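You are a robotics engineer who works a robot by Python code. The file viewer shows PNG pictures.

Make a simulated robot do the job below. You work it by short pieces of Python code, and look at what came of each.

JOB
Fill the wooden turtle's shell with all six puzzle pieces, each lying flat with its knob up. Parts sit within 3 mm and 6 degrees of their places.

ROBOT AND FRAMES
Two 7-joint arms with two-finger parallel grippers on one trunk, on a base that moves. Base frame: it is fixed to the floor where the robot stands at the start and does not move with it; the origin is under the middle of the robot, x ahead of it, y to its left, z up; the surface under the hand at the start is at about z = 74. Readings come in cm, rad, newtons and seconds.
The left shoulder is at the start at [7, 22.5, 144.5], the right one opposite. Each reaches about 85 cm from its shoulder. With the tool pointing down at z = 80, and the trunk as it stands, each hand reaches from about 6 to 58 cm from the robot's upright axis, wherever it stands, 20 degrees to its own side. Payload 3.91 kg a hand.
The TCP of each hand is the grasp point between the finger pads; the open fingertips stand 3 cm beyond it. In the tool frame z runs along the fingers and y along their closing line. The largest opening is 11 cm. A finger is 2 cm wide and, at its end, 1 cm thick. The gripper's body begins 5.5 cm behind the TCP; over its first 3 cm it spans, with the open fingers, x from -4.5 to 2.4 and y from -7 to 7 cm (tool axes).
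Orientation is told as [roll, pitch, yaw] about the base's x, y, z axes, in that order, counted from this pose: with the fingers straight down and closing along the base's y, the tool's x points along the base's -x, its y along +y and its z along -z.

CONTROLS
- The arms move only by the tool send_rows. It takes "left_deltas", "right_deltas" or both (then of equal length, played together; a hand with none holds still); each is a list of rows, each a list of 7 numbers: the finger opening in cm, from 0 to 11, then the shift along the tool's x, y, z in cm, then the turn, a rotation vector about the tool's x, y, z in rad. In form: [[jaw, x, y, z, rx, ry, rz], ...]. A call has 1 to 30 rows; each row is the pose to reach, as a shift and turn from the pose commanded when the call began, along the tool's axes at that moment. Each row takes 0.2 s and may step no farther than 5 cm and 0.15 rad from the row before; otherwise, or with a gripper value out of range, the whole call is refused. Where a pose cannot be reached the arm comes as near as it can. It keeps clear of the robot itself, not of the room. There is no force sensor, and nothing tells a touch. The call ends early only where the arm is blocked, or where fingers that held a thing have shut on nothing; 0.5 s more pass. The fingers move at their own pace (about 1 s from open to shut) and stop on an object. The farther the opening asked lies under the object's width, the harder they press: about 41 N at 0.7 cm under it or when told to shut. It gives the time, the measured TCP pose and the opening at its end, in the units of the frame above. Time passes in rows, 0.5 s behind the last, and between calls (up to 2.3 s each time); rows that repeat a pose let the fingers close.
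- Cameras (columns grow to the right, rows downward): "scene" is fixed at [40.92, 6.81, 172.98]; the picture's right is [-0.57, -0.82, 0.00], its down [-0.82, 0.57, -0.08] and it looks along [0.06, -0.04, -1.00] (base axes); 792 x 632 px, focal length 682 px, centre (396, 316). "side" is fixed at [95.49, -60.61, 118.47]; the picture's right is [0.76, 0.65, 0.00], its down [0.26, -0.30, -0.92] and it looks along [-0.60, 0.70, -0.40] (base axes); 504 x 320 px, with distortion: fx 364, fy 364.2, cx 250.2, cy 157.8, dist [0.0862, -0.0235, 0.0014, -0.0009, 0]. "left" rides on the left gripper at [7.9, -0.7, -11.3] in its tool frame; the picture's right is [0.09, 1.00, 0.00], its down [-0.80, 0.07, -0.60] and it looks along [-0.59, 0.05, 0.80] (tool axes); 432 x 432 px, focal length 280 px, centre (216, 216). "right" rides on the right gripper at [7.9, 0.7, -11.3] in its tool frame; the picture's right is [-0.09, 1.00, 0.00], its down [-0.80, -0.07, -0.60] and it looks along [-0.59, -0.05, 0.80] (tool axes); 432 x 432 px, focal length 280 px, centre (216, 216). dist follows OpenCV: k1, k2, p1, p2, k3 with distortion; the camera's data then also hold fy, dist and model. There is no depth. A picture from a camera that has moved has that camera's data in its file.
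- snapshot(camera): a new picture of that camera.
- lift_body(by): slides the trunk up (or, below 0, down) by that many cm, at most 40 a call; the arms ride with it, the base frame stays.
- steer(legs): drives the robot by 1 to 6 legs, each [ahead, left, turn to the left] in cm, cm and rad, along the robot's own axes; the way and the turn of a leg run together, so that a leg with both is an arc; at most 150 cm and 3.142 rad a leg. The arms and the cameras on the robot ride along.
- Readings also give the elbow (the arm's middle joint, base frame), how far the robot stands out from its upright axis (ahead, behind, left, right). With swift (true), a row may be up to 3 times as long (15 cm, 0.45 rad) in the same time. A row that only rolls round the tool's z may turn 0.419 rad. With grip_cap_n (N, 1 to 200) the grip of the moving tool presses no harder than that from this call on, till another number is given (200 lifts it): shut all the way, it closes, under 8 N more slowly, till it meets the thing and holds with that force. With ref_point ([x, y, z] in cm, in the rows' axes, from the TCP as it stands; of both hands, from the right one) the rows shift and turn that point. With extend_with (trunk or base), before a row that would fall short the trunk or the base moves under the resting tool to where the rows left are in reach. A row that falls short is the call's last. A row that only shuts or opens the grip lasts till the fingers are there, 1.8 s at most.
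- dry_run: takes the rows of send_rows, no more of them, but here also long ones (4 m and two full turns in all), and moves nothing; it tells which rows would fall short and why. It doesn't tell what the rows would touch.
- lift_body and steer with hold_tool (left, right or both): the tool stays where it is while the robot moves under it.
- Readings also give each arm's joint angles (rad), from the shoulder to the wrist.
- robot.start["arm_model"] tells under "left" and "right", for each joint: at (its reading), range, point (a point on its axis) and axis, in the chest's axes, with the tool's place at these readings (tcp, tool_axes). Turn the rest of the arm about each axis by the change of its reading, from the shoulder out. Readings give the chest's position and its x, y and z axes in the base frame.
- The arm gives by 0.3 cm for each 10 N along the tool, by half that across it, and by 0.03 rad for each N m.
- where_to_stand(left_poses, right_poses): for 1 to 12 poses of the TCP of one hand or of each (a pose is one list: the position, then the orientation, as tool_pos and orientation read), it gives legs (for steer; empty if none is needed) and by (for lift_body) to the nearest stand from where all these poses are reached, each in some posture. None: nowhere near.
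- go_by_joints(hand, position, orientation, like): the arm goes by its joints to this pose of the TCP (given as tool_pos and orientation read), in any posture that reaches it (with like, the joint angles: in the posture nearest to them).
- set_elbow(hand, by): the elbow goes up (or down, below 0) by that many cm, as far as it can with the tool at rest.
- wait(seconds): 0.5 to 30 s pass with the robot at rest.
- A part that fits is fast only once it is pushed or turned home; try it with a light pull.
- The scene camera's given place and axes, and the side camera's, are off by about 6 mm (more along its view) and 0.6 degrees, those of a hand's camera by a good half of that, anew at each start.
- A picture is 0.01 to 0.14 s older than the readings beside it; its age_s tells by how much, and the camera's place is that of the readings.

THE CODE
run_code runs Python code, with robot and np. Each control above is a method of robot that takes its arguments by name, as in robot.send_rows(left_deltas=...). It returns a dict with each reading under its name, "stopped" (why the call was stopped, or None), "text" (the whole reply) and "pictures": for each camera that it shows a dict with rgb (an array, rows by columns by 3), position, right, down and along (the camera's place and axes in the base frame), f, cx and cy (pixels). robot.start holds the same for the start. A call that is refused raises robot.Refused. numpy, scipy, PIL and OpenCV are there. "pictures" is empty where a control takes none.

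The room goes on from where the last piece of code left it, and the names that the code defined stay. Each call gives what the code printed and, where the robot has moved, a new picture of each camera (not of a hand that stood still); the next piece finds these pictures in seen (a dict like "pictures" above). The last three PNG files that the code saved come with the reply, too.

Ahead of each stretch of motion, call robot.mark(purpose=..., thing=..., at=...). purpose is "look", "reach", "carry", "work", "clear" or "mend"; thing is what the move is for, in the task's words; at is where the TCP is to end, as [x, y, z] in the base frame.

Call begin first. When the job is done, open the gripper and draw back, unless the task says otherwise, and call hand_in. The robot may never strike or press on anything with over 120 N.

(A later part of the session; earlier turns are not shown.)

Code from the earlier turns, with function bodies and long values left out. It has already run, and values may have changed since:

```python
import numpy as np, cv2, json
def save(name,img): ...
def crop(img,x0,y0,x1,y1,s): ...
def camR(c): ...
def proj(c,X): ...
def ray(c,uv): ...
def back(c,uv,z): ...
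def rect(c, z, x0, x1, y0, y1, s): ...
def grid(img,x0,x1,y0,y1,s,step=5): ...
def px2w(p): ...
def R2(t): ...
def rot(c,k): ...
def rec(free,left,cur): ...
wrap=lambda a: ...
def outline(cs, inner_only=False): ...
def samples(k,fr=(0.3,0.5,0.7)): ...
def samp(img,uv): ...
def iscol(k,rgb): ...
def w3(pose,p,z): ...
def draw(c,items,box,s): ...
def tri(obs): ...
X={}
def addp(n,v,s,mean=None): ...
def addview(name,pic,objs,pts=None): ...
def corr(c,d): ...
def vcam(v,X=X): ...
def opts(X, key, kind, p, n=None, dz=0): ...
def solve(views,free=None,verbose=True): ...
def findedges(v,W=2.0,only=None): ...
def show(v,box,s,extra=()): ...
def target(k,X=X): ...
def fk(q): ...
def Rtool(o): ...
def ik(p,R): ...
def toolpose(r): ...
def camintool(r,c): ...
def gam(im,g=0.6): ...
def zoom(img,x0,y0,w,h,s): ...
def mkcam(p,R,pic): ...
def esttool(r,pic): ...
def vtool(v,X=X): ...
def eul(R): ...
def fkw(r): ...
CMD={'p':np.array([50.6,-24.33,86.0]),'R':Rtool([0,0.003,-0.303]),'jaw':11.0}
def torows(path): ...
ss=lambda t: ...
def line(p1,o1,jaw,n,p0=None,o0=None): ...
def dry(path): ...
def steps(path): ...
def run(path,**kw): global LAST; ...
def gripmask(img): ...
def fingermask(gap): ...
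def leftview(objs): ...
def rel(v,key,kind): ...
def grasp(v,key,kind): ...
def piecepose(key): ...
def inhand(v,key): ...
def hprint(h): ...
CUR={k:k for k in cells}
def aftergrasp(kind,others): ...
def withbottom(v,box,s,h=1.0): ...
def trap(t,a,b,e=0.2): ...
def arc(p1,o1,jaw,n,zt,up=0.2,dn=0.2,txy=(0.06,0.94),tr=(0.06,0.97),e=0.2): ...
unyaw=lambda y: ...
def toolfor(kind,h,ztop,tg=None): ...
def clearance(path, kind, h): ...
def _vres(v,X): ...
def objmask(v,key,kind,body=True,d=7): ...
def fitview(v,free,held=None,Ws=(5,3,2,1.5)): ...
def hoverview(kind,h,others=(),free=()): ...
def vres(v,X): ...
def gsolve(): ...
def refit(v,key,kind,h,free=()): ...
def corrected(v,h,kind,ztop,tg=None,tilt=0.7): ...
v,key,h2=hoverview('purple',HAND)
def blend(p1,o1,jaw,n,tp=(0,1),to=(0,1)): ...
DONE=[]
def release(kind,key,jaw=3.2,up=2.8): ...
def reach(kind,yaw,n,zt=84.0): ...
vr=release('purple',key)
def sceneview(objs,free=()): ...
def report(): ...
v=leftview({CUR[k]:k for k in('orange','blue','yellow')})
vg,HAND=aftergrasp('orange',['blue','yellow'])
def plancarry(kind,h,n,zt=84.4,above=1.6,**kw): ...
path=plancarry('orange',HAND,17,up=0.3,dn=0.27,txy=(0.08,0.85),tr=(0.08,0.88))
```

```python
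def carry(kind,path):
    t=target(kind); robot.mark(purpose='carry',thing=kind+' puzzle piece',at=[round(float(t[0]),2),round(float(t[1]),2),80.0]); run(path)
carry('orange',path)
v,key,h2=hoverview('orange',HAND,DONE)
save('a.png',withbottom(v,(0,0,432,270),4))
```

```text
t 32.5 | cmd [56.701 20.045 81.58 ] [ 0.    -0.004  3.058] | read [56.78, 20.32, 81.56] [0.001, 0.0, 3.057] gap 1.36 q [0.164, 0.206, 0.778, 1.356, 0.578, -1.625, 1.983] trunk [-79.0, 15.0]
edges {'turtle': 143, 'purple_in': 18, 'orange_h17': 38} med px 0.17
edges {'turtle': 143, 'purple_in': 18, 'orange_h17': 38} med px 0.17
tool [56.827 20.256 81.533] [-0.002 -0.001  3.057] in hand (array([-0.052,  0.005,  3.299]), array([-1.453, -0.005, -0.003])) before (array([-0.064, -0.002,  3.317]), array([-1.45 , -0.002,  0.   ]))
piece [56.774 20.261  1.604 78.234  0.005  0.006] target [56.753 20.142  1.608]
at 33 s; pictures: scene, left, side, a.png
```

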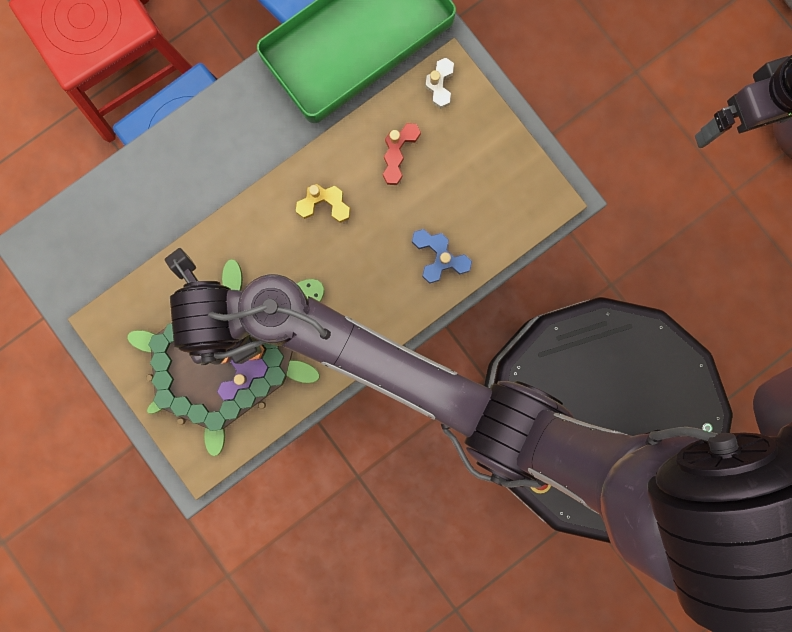

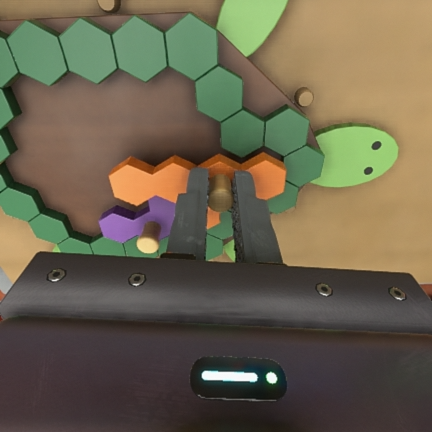

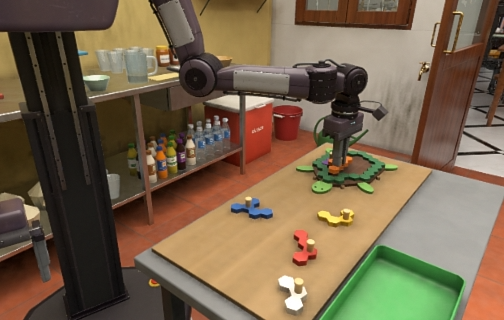

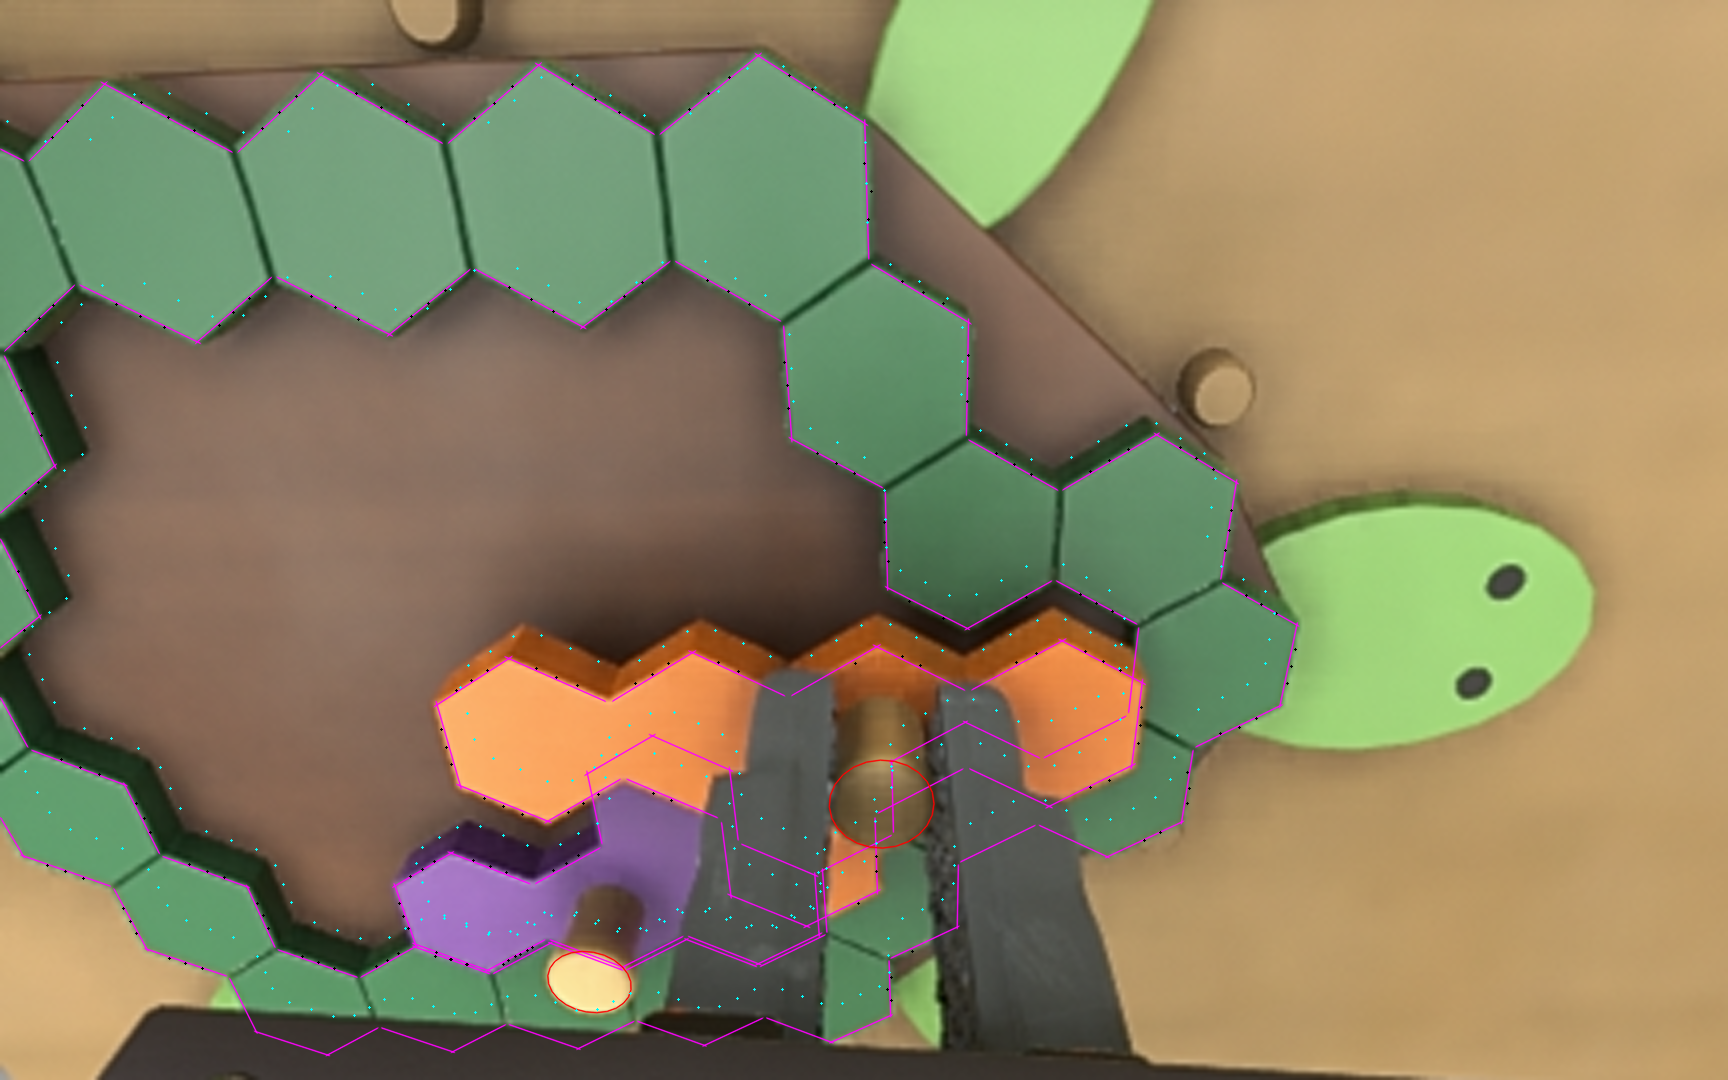

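```python
def insert(v,h2,kind,tg=None,n=7):
    p1,o1=corrected(v,h2,kind,X['zin'][0]-0.04,tg,tilt=0.4); p0=CMD['p']; o0=eul(CMD['R']); do=wrap(o1-o0); print('move',p1-p0,do)
    assert np.linalg.norm((p1-p0)[:2])<0.5
    path=[]
    for i in range(1,n+1):
        a=ss(i/2); p=p0+(p1-p0)*[a,a,ss(i/n)]; path.append((p,Rtool(o0+do*a),0.0))
    return run(path)
r=insert(v,h2,'orange',target('orange')+[0.01,0,-0.003])
v,key,h2=hoverview('orange',HAND,DONE)
save('a.png',show(v,(70,70,370,270),5))
```

```text
move [-0.012 -0.113 -1.611] [0.001 0.    0.   ]
t 34.2 | cmd [56.688 19.932 79.969] [ 0.001 -0.004  3.059] | read [56.84, 20.1, 80.02] [0.001, -0.002, 3.057] gap 1.36 q [0.18, 0.192, 0.796, 1.314, 0.571, -1.576, 1.974] trunk [-79.0, 15.0]
edges {'turtle': 97, 'purple_in': 14, 'orange_h18': 38} med px 0.15
edges {'turtle': 95, 'purple_in': 14, 'orange_h18': 38} med px 0.17
tool [56.842 20.083 79.967] [-0.003 -0.     3.056] in hand (array([-0.05 ,  0.001,  3.297]), array([-1.452, -0.005, -0.002])) before (array([-0.064, -0.002,  3.317]), array([-1.45 , -0.002,  0.   ]))
piece [56.792 20.094  1.604 76.67   0.005  0.005] target [56.753 20.142  1.608]
at 34 s; pictures: scene, left, side, a.png
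```

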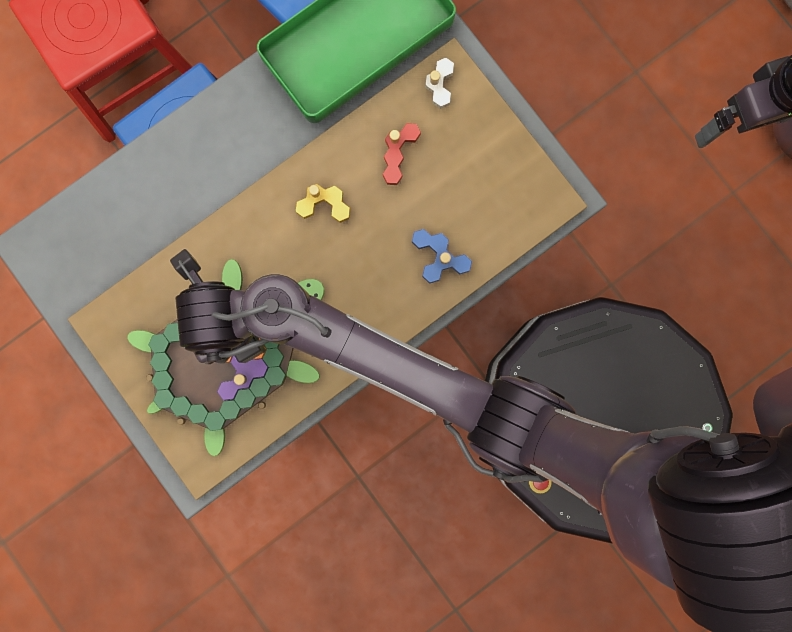

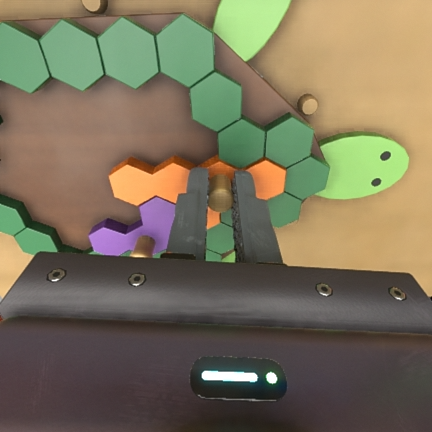

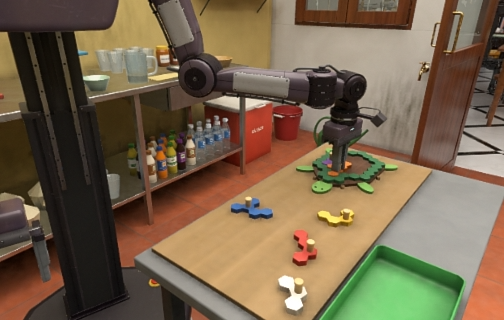

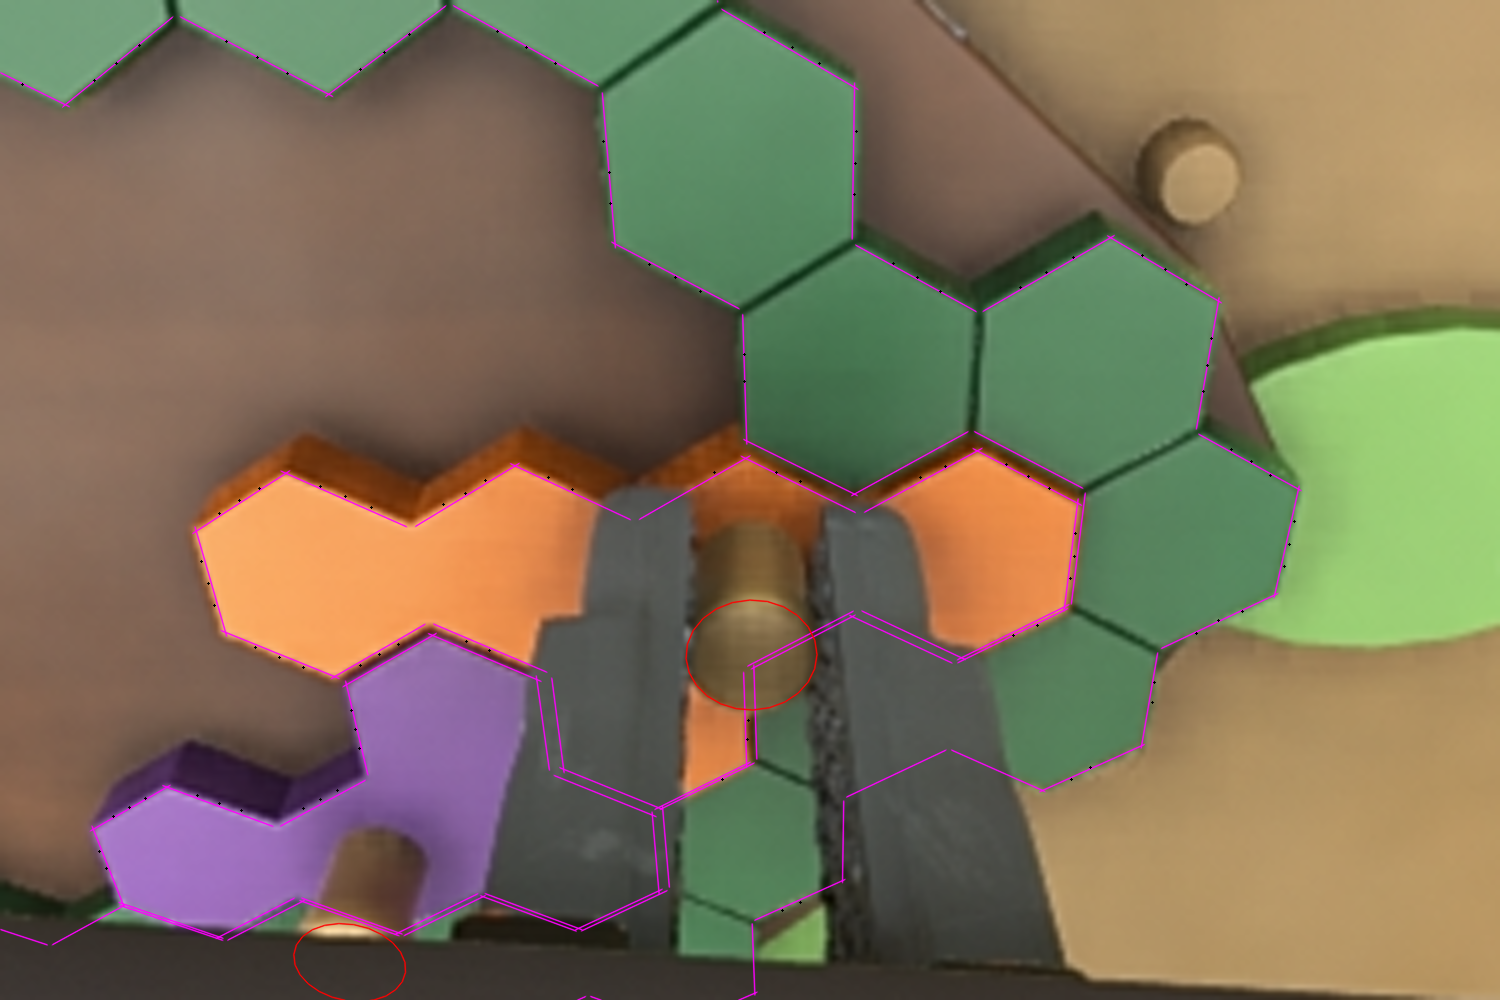

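```python
vr=release('orange',key)
save('a.png',show(vr,(0,0,432,270),3))
assert np.abs(X['orange_in'][:2]-target('orange')[:2]).max()<0.15
def reach(kind,yaw,n,zt=84.0):
    p1=np.array([*X[CUR[kind]][:2],X['zp'][0]+5.8])-[0.07,0.1,0]
    path=arc(p1,[0.001,-0.003,yaw],CMD['jaw'],n,zt,up=0.25,dn=0.35,txy=(0,0.95),tr=(0,1)); t=dry(path); cl=clearance(path,kind,None); print(steps(path),t,cl)
    assert t.startswith('every') and cl.min()>0.5
    robot.mark(purpose='reach',thing=kind+' puzzle piece',at=[round(float(p1[0]),2),round(float(p1[1]),2),79.05])
    run(path)
reach('red',0.87,19)
```

```text
t 35.9 | cmd [56.688 19.932 82.769] [ 0.001 -0.004  3.059] | read [56.6, 19.93, 82.78] [0.001, -0.002, 3.057] gap 3.25 q [0.145, 0.216, 0.756, 1.398, 0.599, -1.669, 1.983] trunk [-79.0, 15.0]
edges {'turtle': 185, 'purple_in': 31, 'orange_in': 44} med px 0.15
purple off [ 0.084 -0.034 -0.002]
orange off [ 0.056 -0.014  0.002]
(np.float64(2.8288861240119902), 0.14398026451460255) every row is in reach [1.2 1.6 2.  4.3 4.5 9.  9.  9.  9.  5.3 5.3 9.  9.  4.9 2.4 1.9 1.3 2.9 2.8]
t 40.0 | cmd [ 68.404 -12.168  81.526] [ 0.001 -0.003  0.87 ] | read [68.58, -11.93, 81.58] [0.001, -0.003, 0.87] gap 3.25 q [0.367, 0.068, 0.168, 1.215, -0.108, -1.581, 1.101] trunk [-79.0, 15.0]
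at 40 s; pictures: scene, left, side, a.png
```

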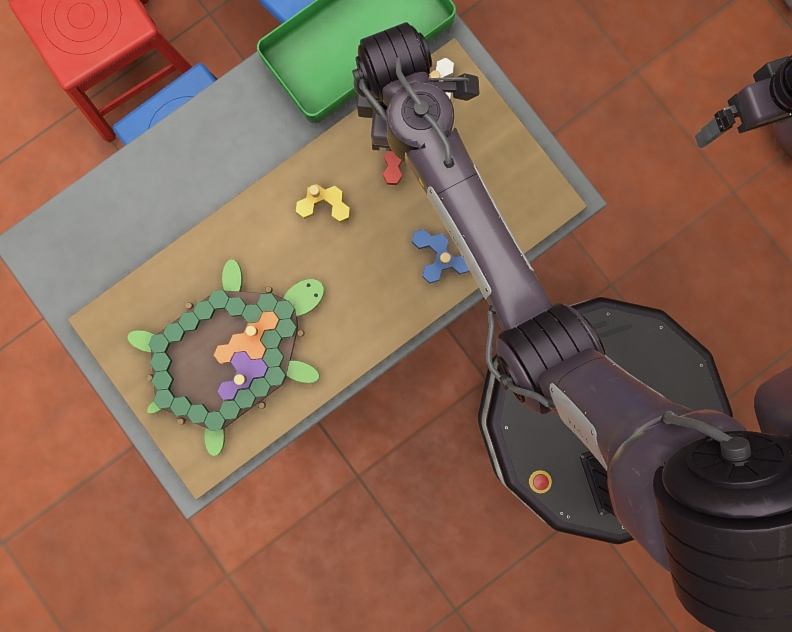

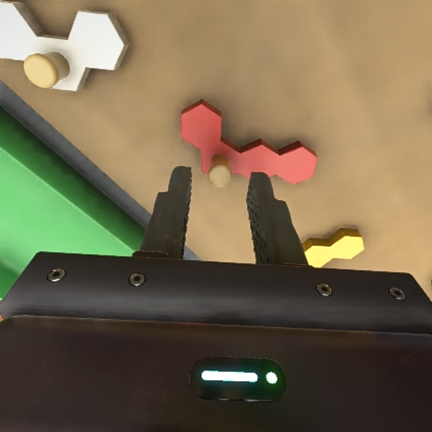

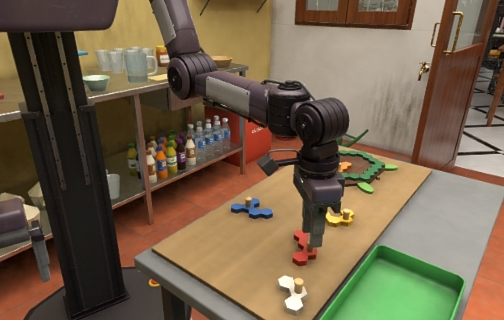

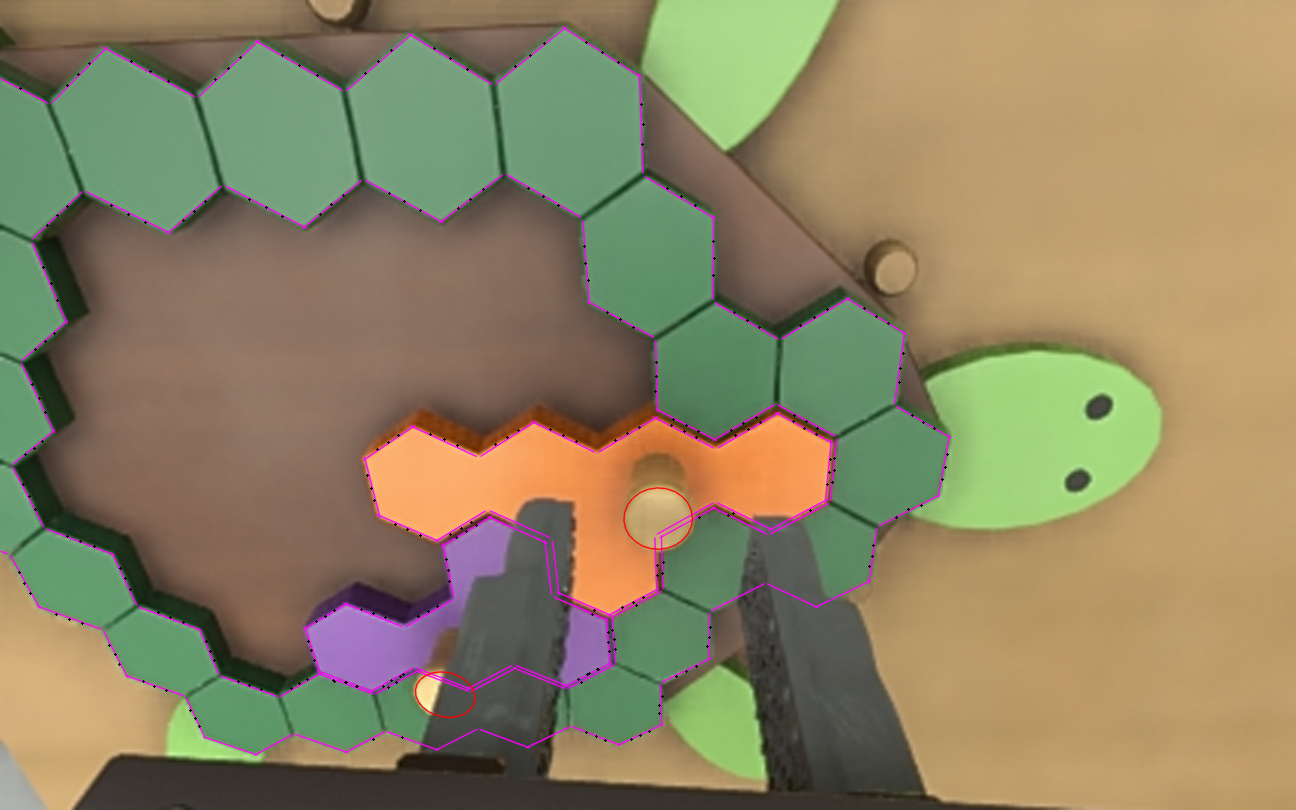

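```python
us=sceneview({'turtle':'turtle',**{CUR[k]:k for k in DONE}},[CUR[k] for k in DONE]); report()
v=leftview({CUR[k]:k for k in('red','white','yellow')}); fitview(v,[])
gsolve(); report()
d=rel(v,'red','red'); print(vtool(v)[0],eul(vtool(v)[1]),'knob base in tool',d)
save('b.png',show(v,(0,0,432,270),3))
assert np.abs(d[:2]).max()<0.3 and abs(d[2]-5.8)<0.25
r=grasp(v,'red','red')
vg,HAND=aftergrasp('red',['white'])
save('a.png',withbottom(vg,(60,60,360,270),5))
path=plancarry('red',HAND,22,zt=84.6,up=0.22,dn=0.22,txy=(0.06,0.9),tr=(0.08,0.88))
```

```text
edges {'turtle': 176, 'purple_in': 30, 'orange_in': 37} med px 0.13
purple off cm,cm,deg [ 0.07  -0.024 -0.39 ]
orange off cm,cm,deg [ 0.045 -0.016 -0.223]
edges {'red': 43, 'white': 30, 'yellow': 19} med px 0.33
a [2.594] [0.003]
zp [75.753] [0.07]
zr [76.498] [0.07]
zin [76.683] [0.071]
g [0.096] [0.005]
gr [0.074] [0.003]
fx [0.047] [0.036]
b_left [0.285 0.305] [0.059 0.042]
turtle [56.27  33.095 -1.534] [0.041 0.043 0.001]
cam_left [-0.239 -0.304 -0.065  0.004  0.     0.002] [0.021 0.042 0.057 0.001 0.001 0.001]
purple off cm,cm,deg [ 0.074 -0.032 -0.158]
orange off cm,cm,deg [ 0.047 -0.012  0.028]
[ 68.518 -12.057  81.667] [ 0.    -0.003  0.871] knob base in tool [0.049 0.04  5.914]
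t 42.3 | cmd [ 68.345 -12.171  78.961] [ 0.001 -0.003  0.87 ] | read [68.28, -12.11, 79.16] [0.002, -0.001, 0.873] gap 1.33 q [0.374, 0.084, 0.168, 1.129, -0.209, -1.51, 1.197] trunk [-79.0, 15.0]
n 59 med 0.2944367556291571 moved [-0.071  0.076  0.004] tool [ 68.37  -12.071  79.101] [0.002 0.001 0.874]
in hand (array([-0.087,  0.031,  3.348]), array([ 1.6  , -0.001, -0.002]))
[56.236 32.952 81.631] [ 0.    -0.004  2.103] (np.float64(3.788350670582248), 0.08754697725069238) every row is in reach [9.  9.  9.  9.  9.  9.  4.5 4.5 4.5 9.  3.7 3.6 1.6 1.6 1.6 1.6 1.6 3.3 2.6 1.7 0.9 0.6]
at 42 s; pictures: scene, left, side, b.png, a.png
```

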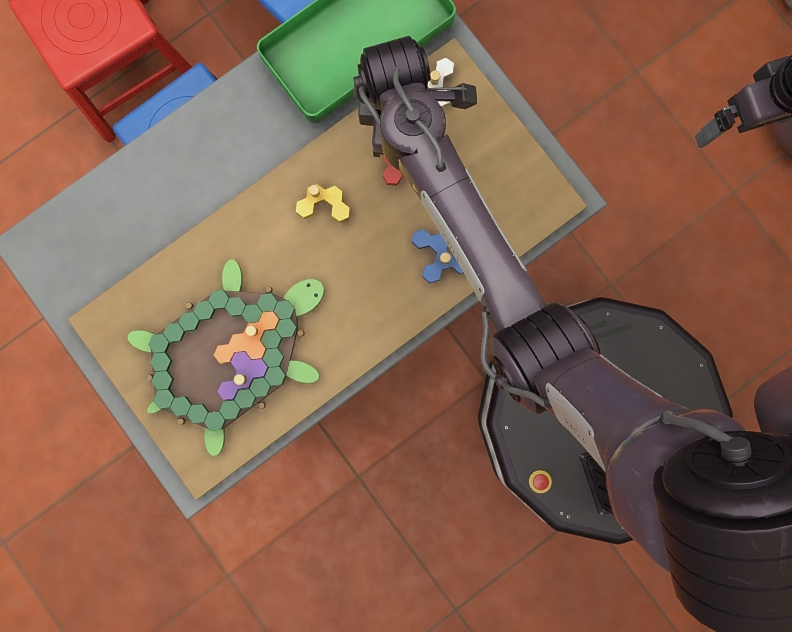

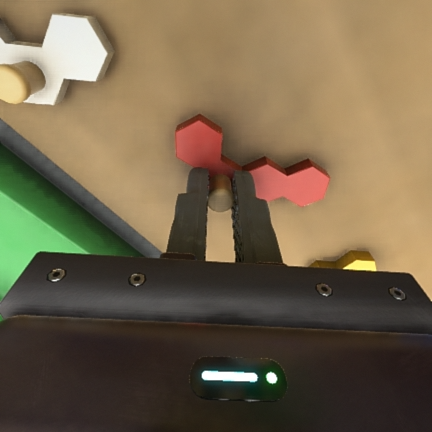

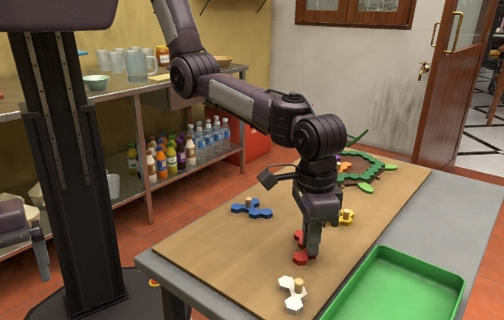

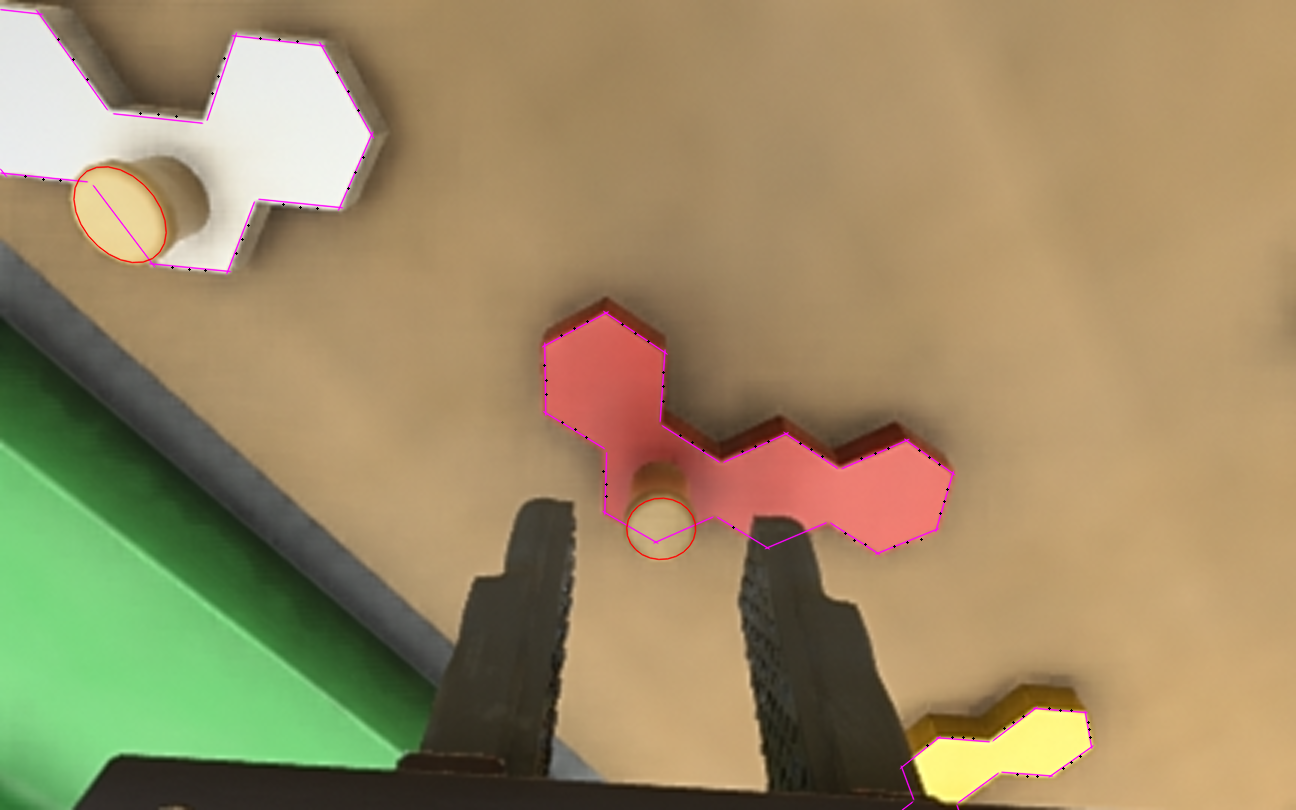

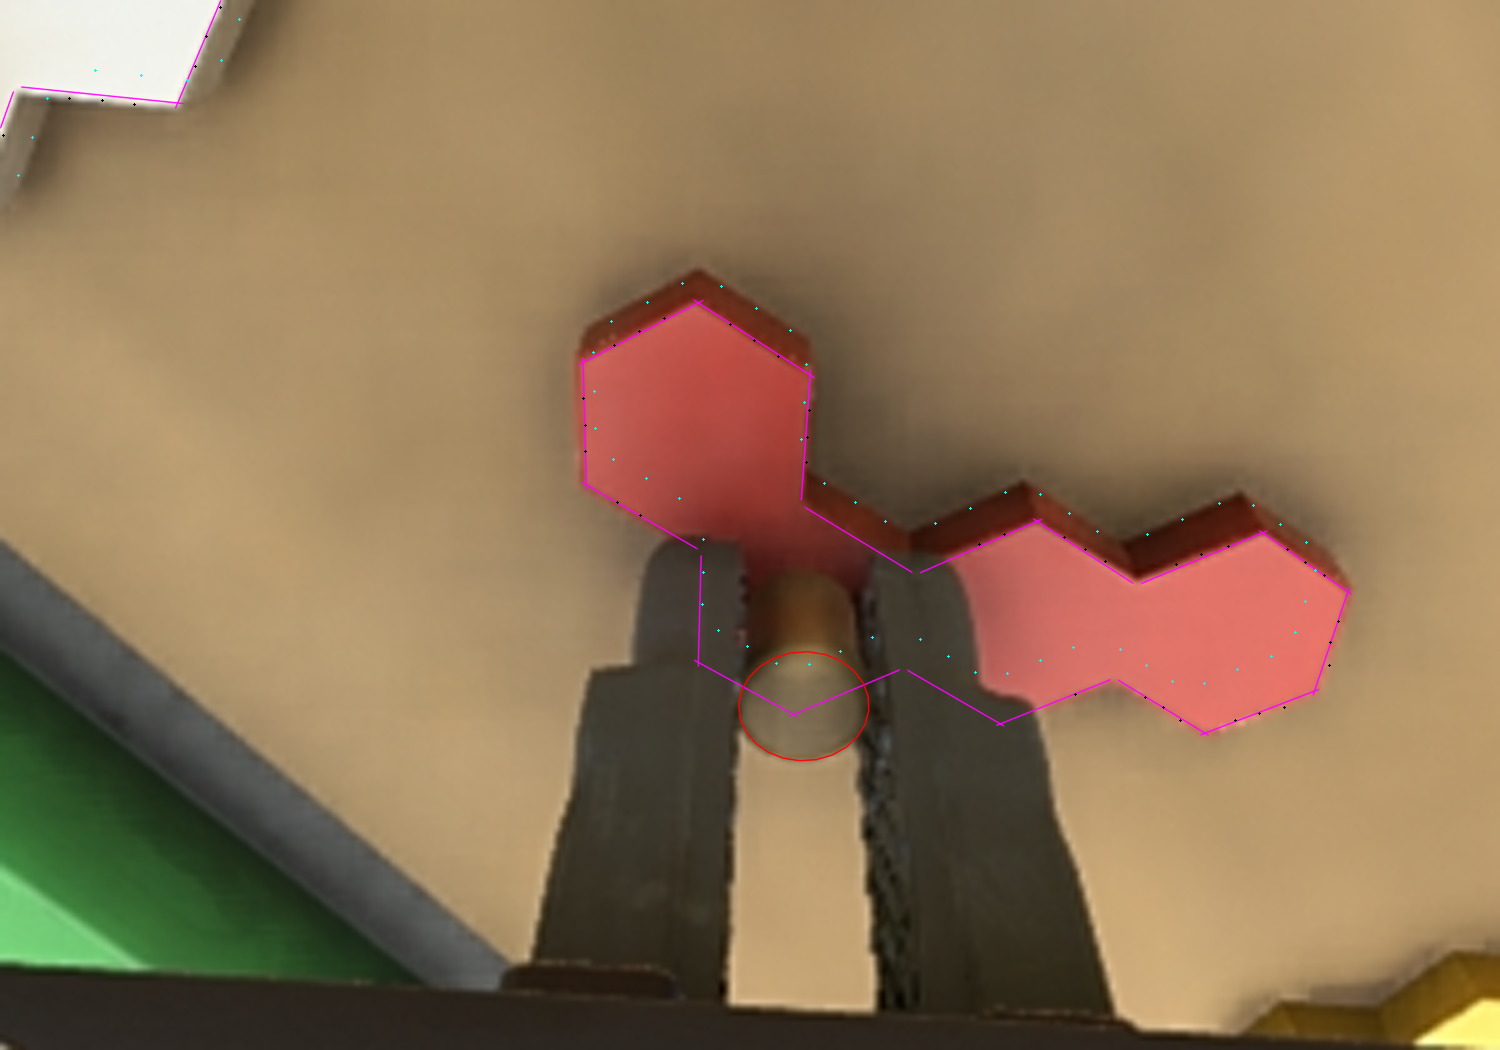

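```python
carry('red',path)
v,key,h2=hoverview('red',HAND,DONE)
save('a.png',withbottom(v,(0,0,432,270),4))
```

```text
t 47.1 | cmd [56.236 32.952 81.631] [ 0.    -0.004  2.103] | read [56.29, 33.0, 81.59] [0.003, -0.005, 2.098] gap 1.33 q [0.26, 0.468, 1.042, 0.986, 0.098, -1.517, 1.201] trunk [-79.0, 15.0]
edges {'turtle': 77, 'purple_in': 36, 'orange_in': 25, 'red_h23': 36} med px 0.23
edges {'turtle': 77, 'purple_in': 36, 'orange_in': 25, 'red_h23': 35} med px 0.25
tool [56.194 33.051 81.462] [ 0.005 -0.001  2.099] in hand (array([-0.089,  0.027,  3.337]), array([ 1.601, -0.002,  0.002])) before (array([-0.087,  0.031,  3.348]), array([ 1.6  , -0.001, -0.002]))
piece [56.11  33.111 -2.582 78.126  0.     0.007] target [56.27  33.095 -2.581]
at 47 s; pictures: scene, left, side, a.png
```

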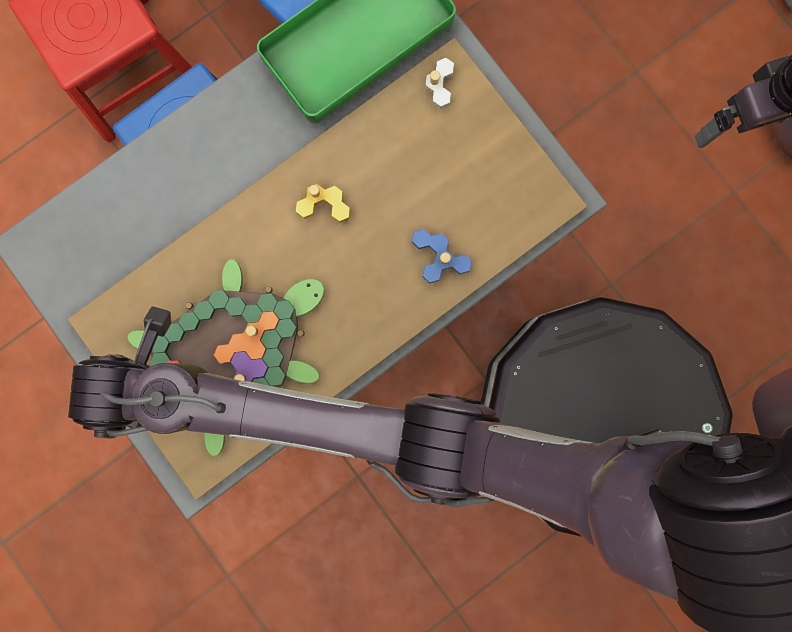

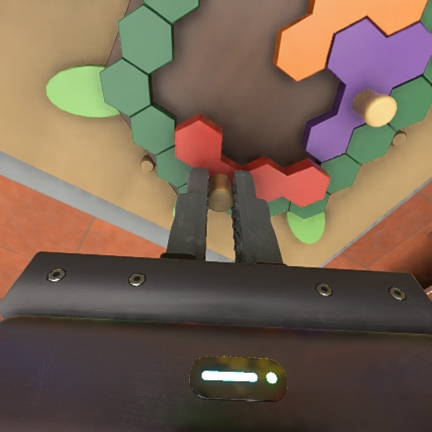

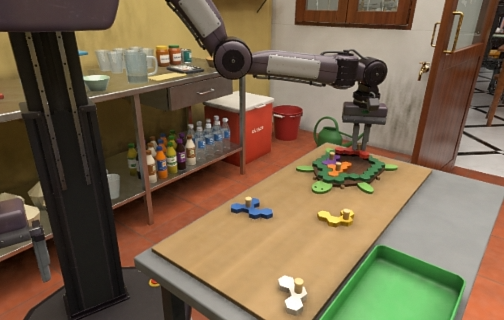

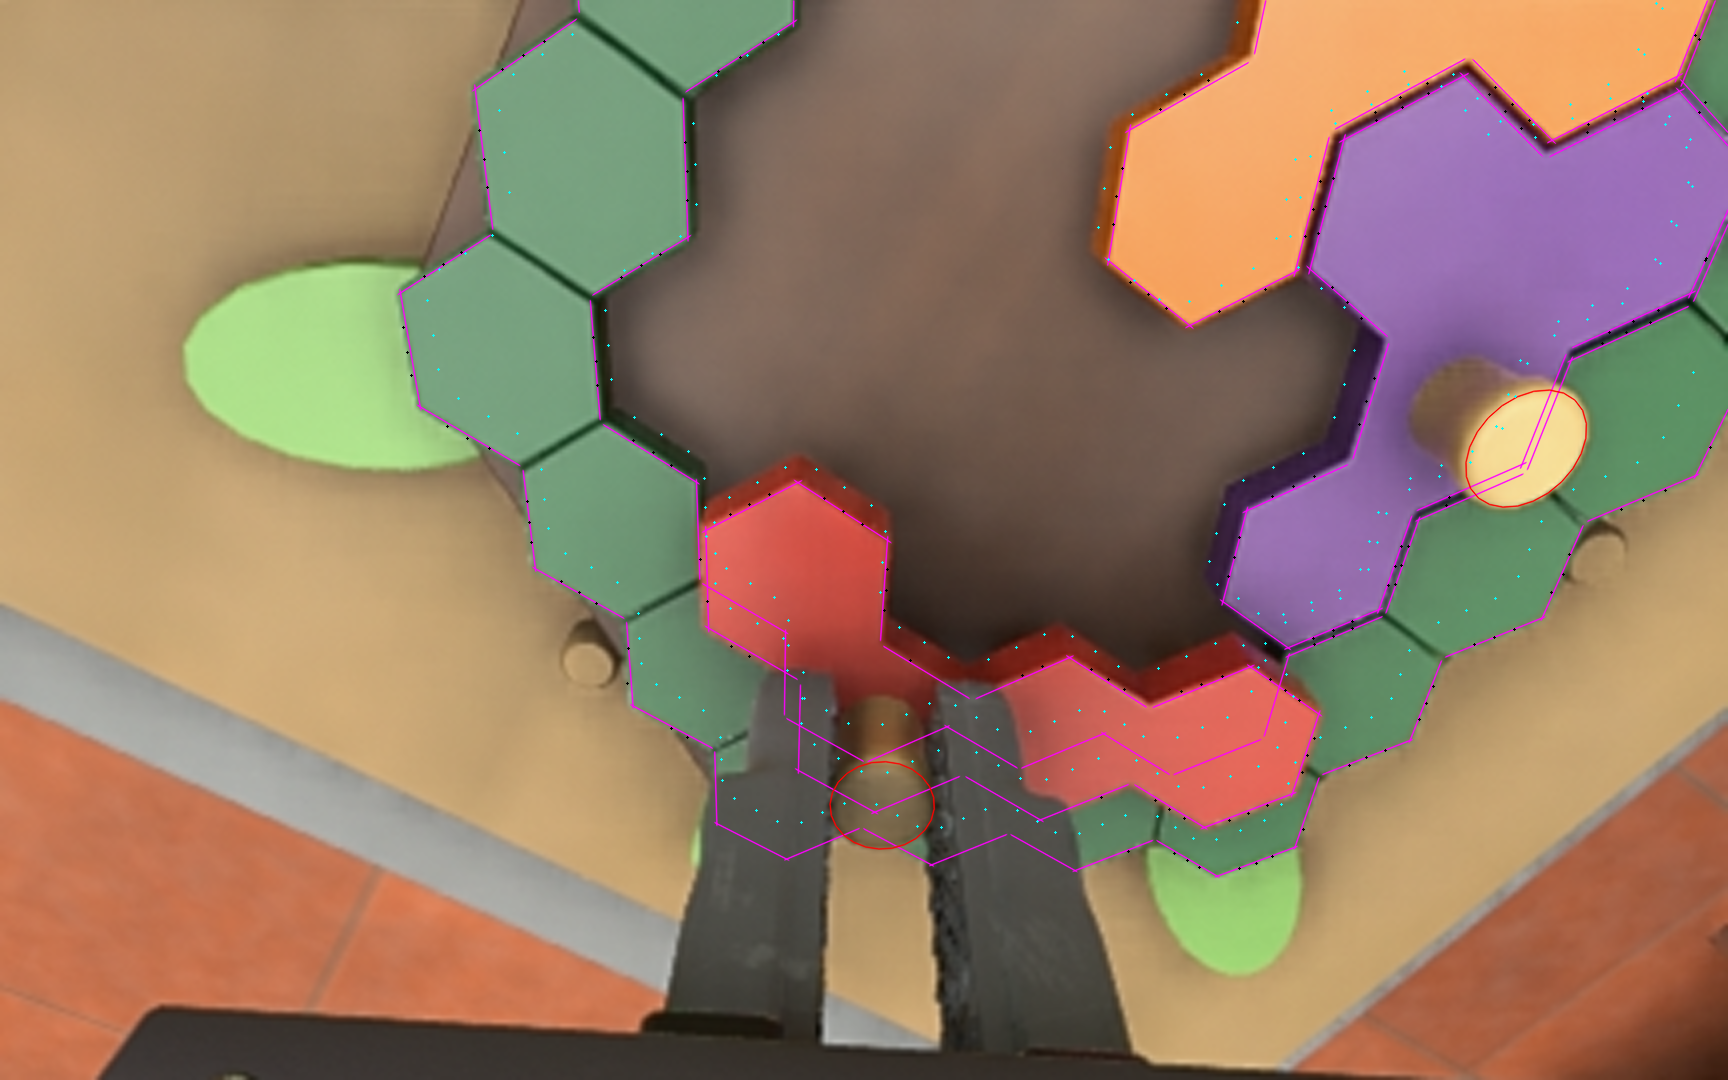

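```python
r=insert(v,h2,'red',target('red')+[0.0,0.02,0.0])
v,key,h2=hoverview('red',HAND,DONE)
save('a.png',show(v,(90,50,390,270),5))
```

```text
move [ 0.144  0.    -1.482] [-0.002  0.001  0.002]
t 49.0 | cmd [56.38  32.952 80.148] [-0.002 -0.003  2.104] | read [56.47, 33.02, 80.26] [-0.004, -0.005, 2.105] gap 1.33 q [0.269, 0.471, 1.038, 0.939, 0.103, -1.468, 1.206] trunk [-79.0, 15.0]
edges {'turtle': 74, 'purple_in': 31, 'orange_in': 24, 'red_h24': 35} med px 0.2
edges {'turtle': 73, 'purple_in': 30, 'orange_in': 24, 'red_h24': 35} med px 0.23
tool [56.334 32.992 80.117] [-0.003 -0.006  2.108] in hand (array([-0.08 ,  0.027,  3.333]), array([ 1.605, -0.002,  0.002])) before (array([-0.087,  0.031,  3.348]), array([ 1.6  , -0.001, -0.002]))
piece [56.267 33.069 -2.57  76.785  0.007  0.004] target [56.27  33.095 -2.581]
at 49 s; pictures: scene, left, side, a.png
```

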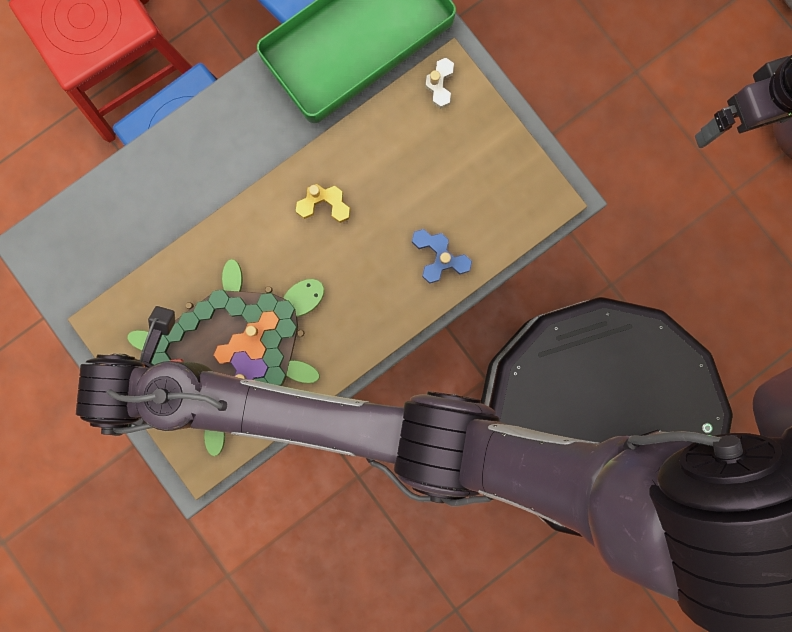

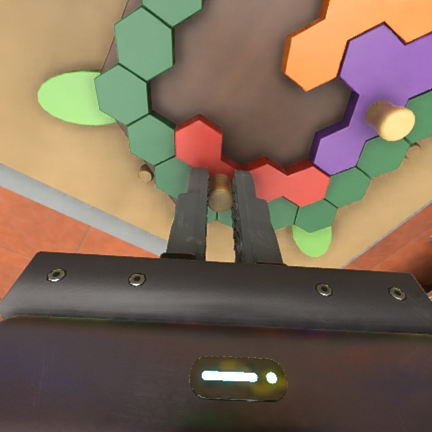

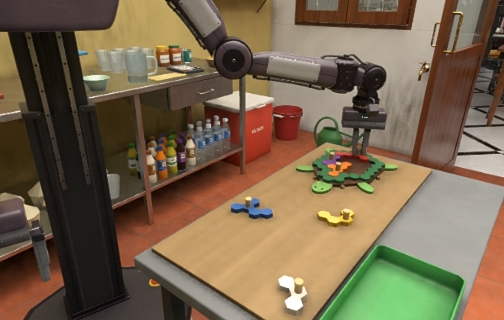

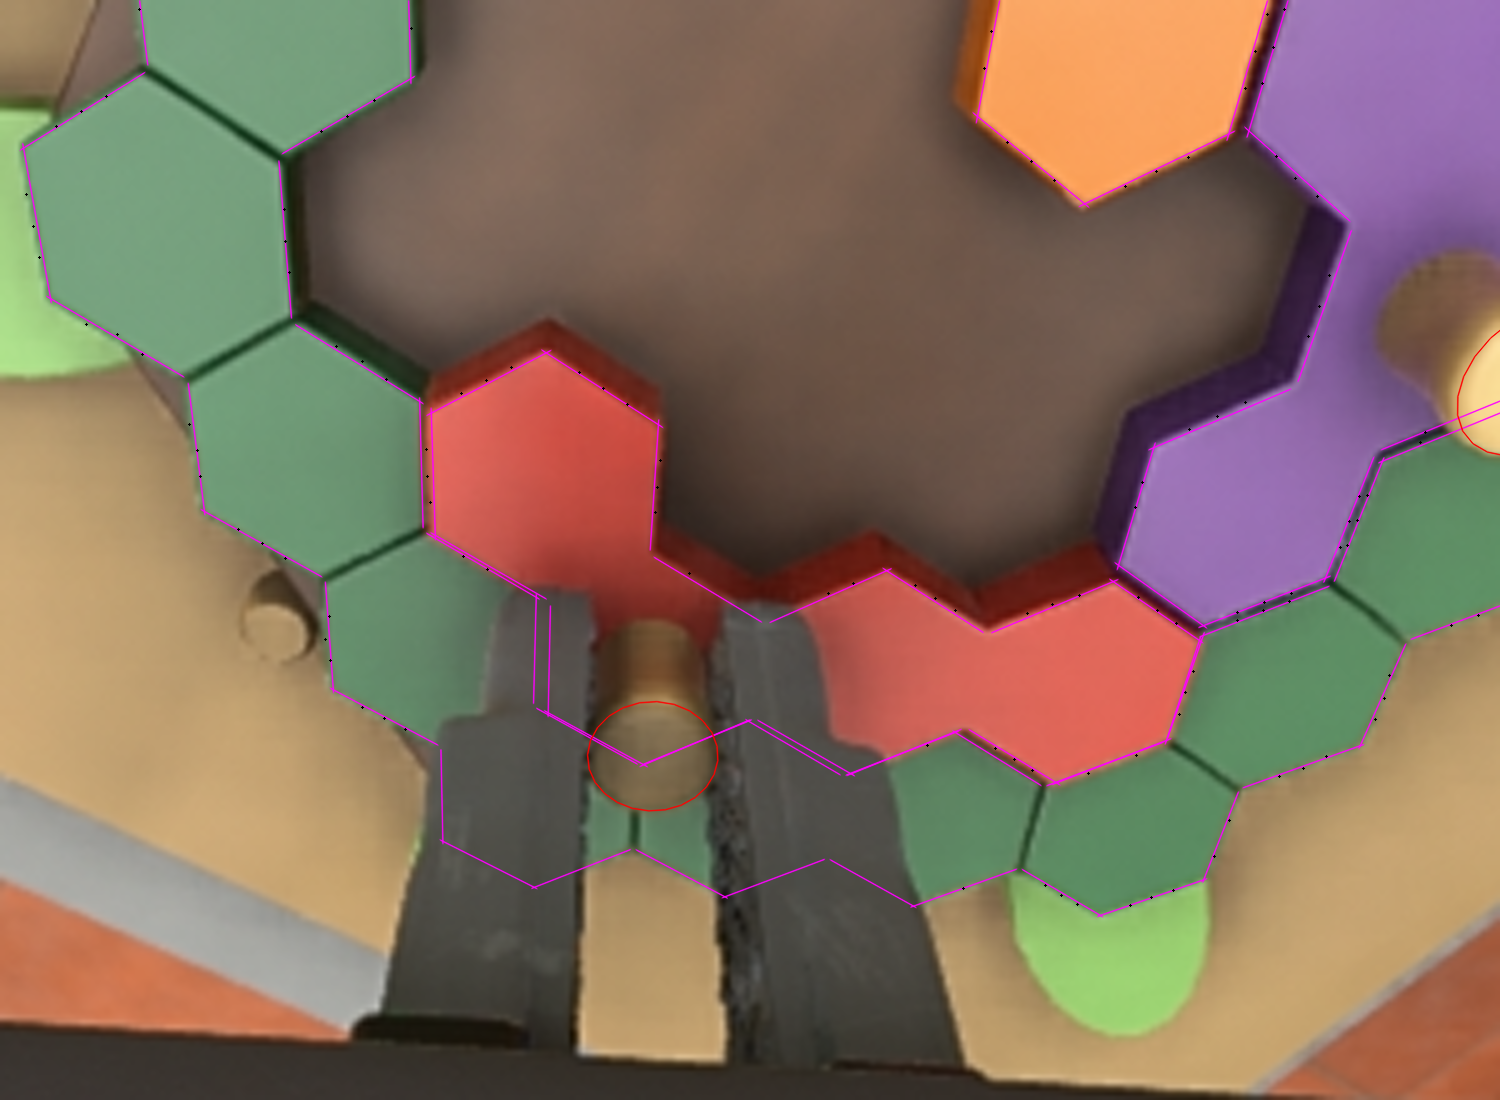

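```python
vr=release('red',key)
save('a.png',show(vr,(0,0,432,270),3))
assert np.abs(X['red_in'][:2]-target('red')[:2]).max()<0.15
reach('yellow',0.5,16)
us=sceneview({'turtle':'turtle',**{CUR[k]:k for k in DONE}},[CUR[k] for k in DONE]); report()
v=leftview({CUR[k]:k for k in('yellow',)}); fitview(v,[])
d=rel(v,'yellow','yellow'); print(vtool(v)[0],eul(vtool(v)[1]),'knob base in tool',d)
save('b.png',show(v,(0,0,432,270),3))
```

```text
t 50.6 | cmd [56.38  32.952 82.948] [-0.002 -0.003  2.104] | read [56.4, 33.03, 83.04] [-0.004, -0.005, 2.105] gap 3.25 q [0.255, 0.463, 1.035, 1.038, 0.115, -1.555, 1.199] trunk [-79.0, 15.0]
edges {'turtle': 111, 'purple_in': 43, 'orange_in': 26, 'red_in': 43} med px 0.18
purple off [ 0.084 -0.037 -0.005]
orange off [ 0.008 -0.011 -0.006]
red off [ 0.069 -0.035  0.009]
(np.float64(3.2937011267526453), 0.1253379479633666) every row is in reach [3.4 3.8 4.2 4.3 4.3 4.3 4.5 4.5 9.  9.  5.2 4.8 2.2 1.5 3.  2.8]
t 54.2 | cmd [68.381  1.75  81.553] [ 0.001 -0.003  0.5  ] | read [68.44, 1.95, 81.82] [-0.001, -0.003, 0.499] gap 3.25 q [0.347, 0.195, 0.49, 1.182, -0.487, -1.569, 0.766] trunk [-79.0, 15.0]
edges {'turtle': 171, 'purple_in': 29, 'orange_in': 37, 'red_in': 32} med px 0.13
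purple off cm,cm,deg [ 0.067 -0.019 -0.342]
orange off cm,cm,deg [ 0.047 -0.014 -0.189]
red off cm,cm,deg [ 0.071 -0.045  0.16 ]
edges {'yellow': 39} med px 0.28
[68.396  1.943 81.669] [-0.003 -0.004  0.501] knob base in tool [ 0.018 -0.092  5.916]
at 54 s; pictures: scene, left, side, a.png, b.png
```

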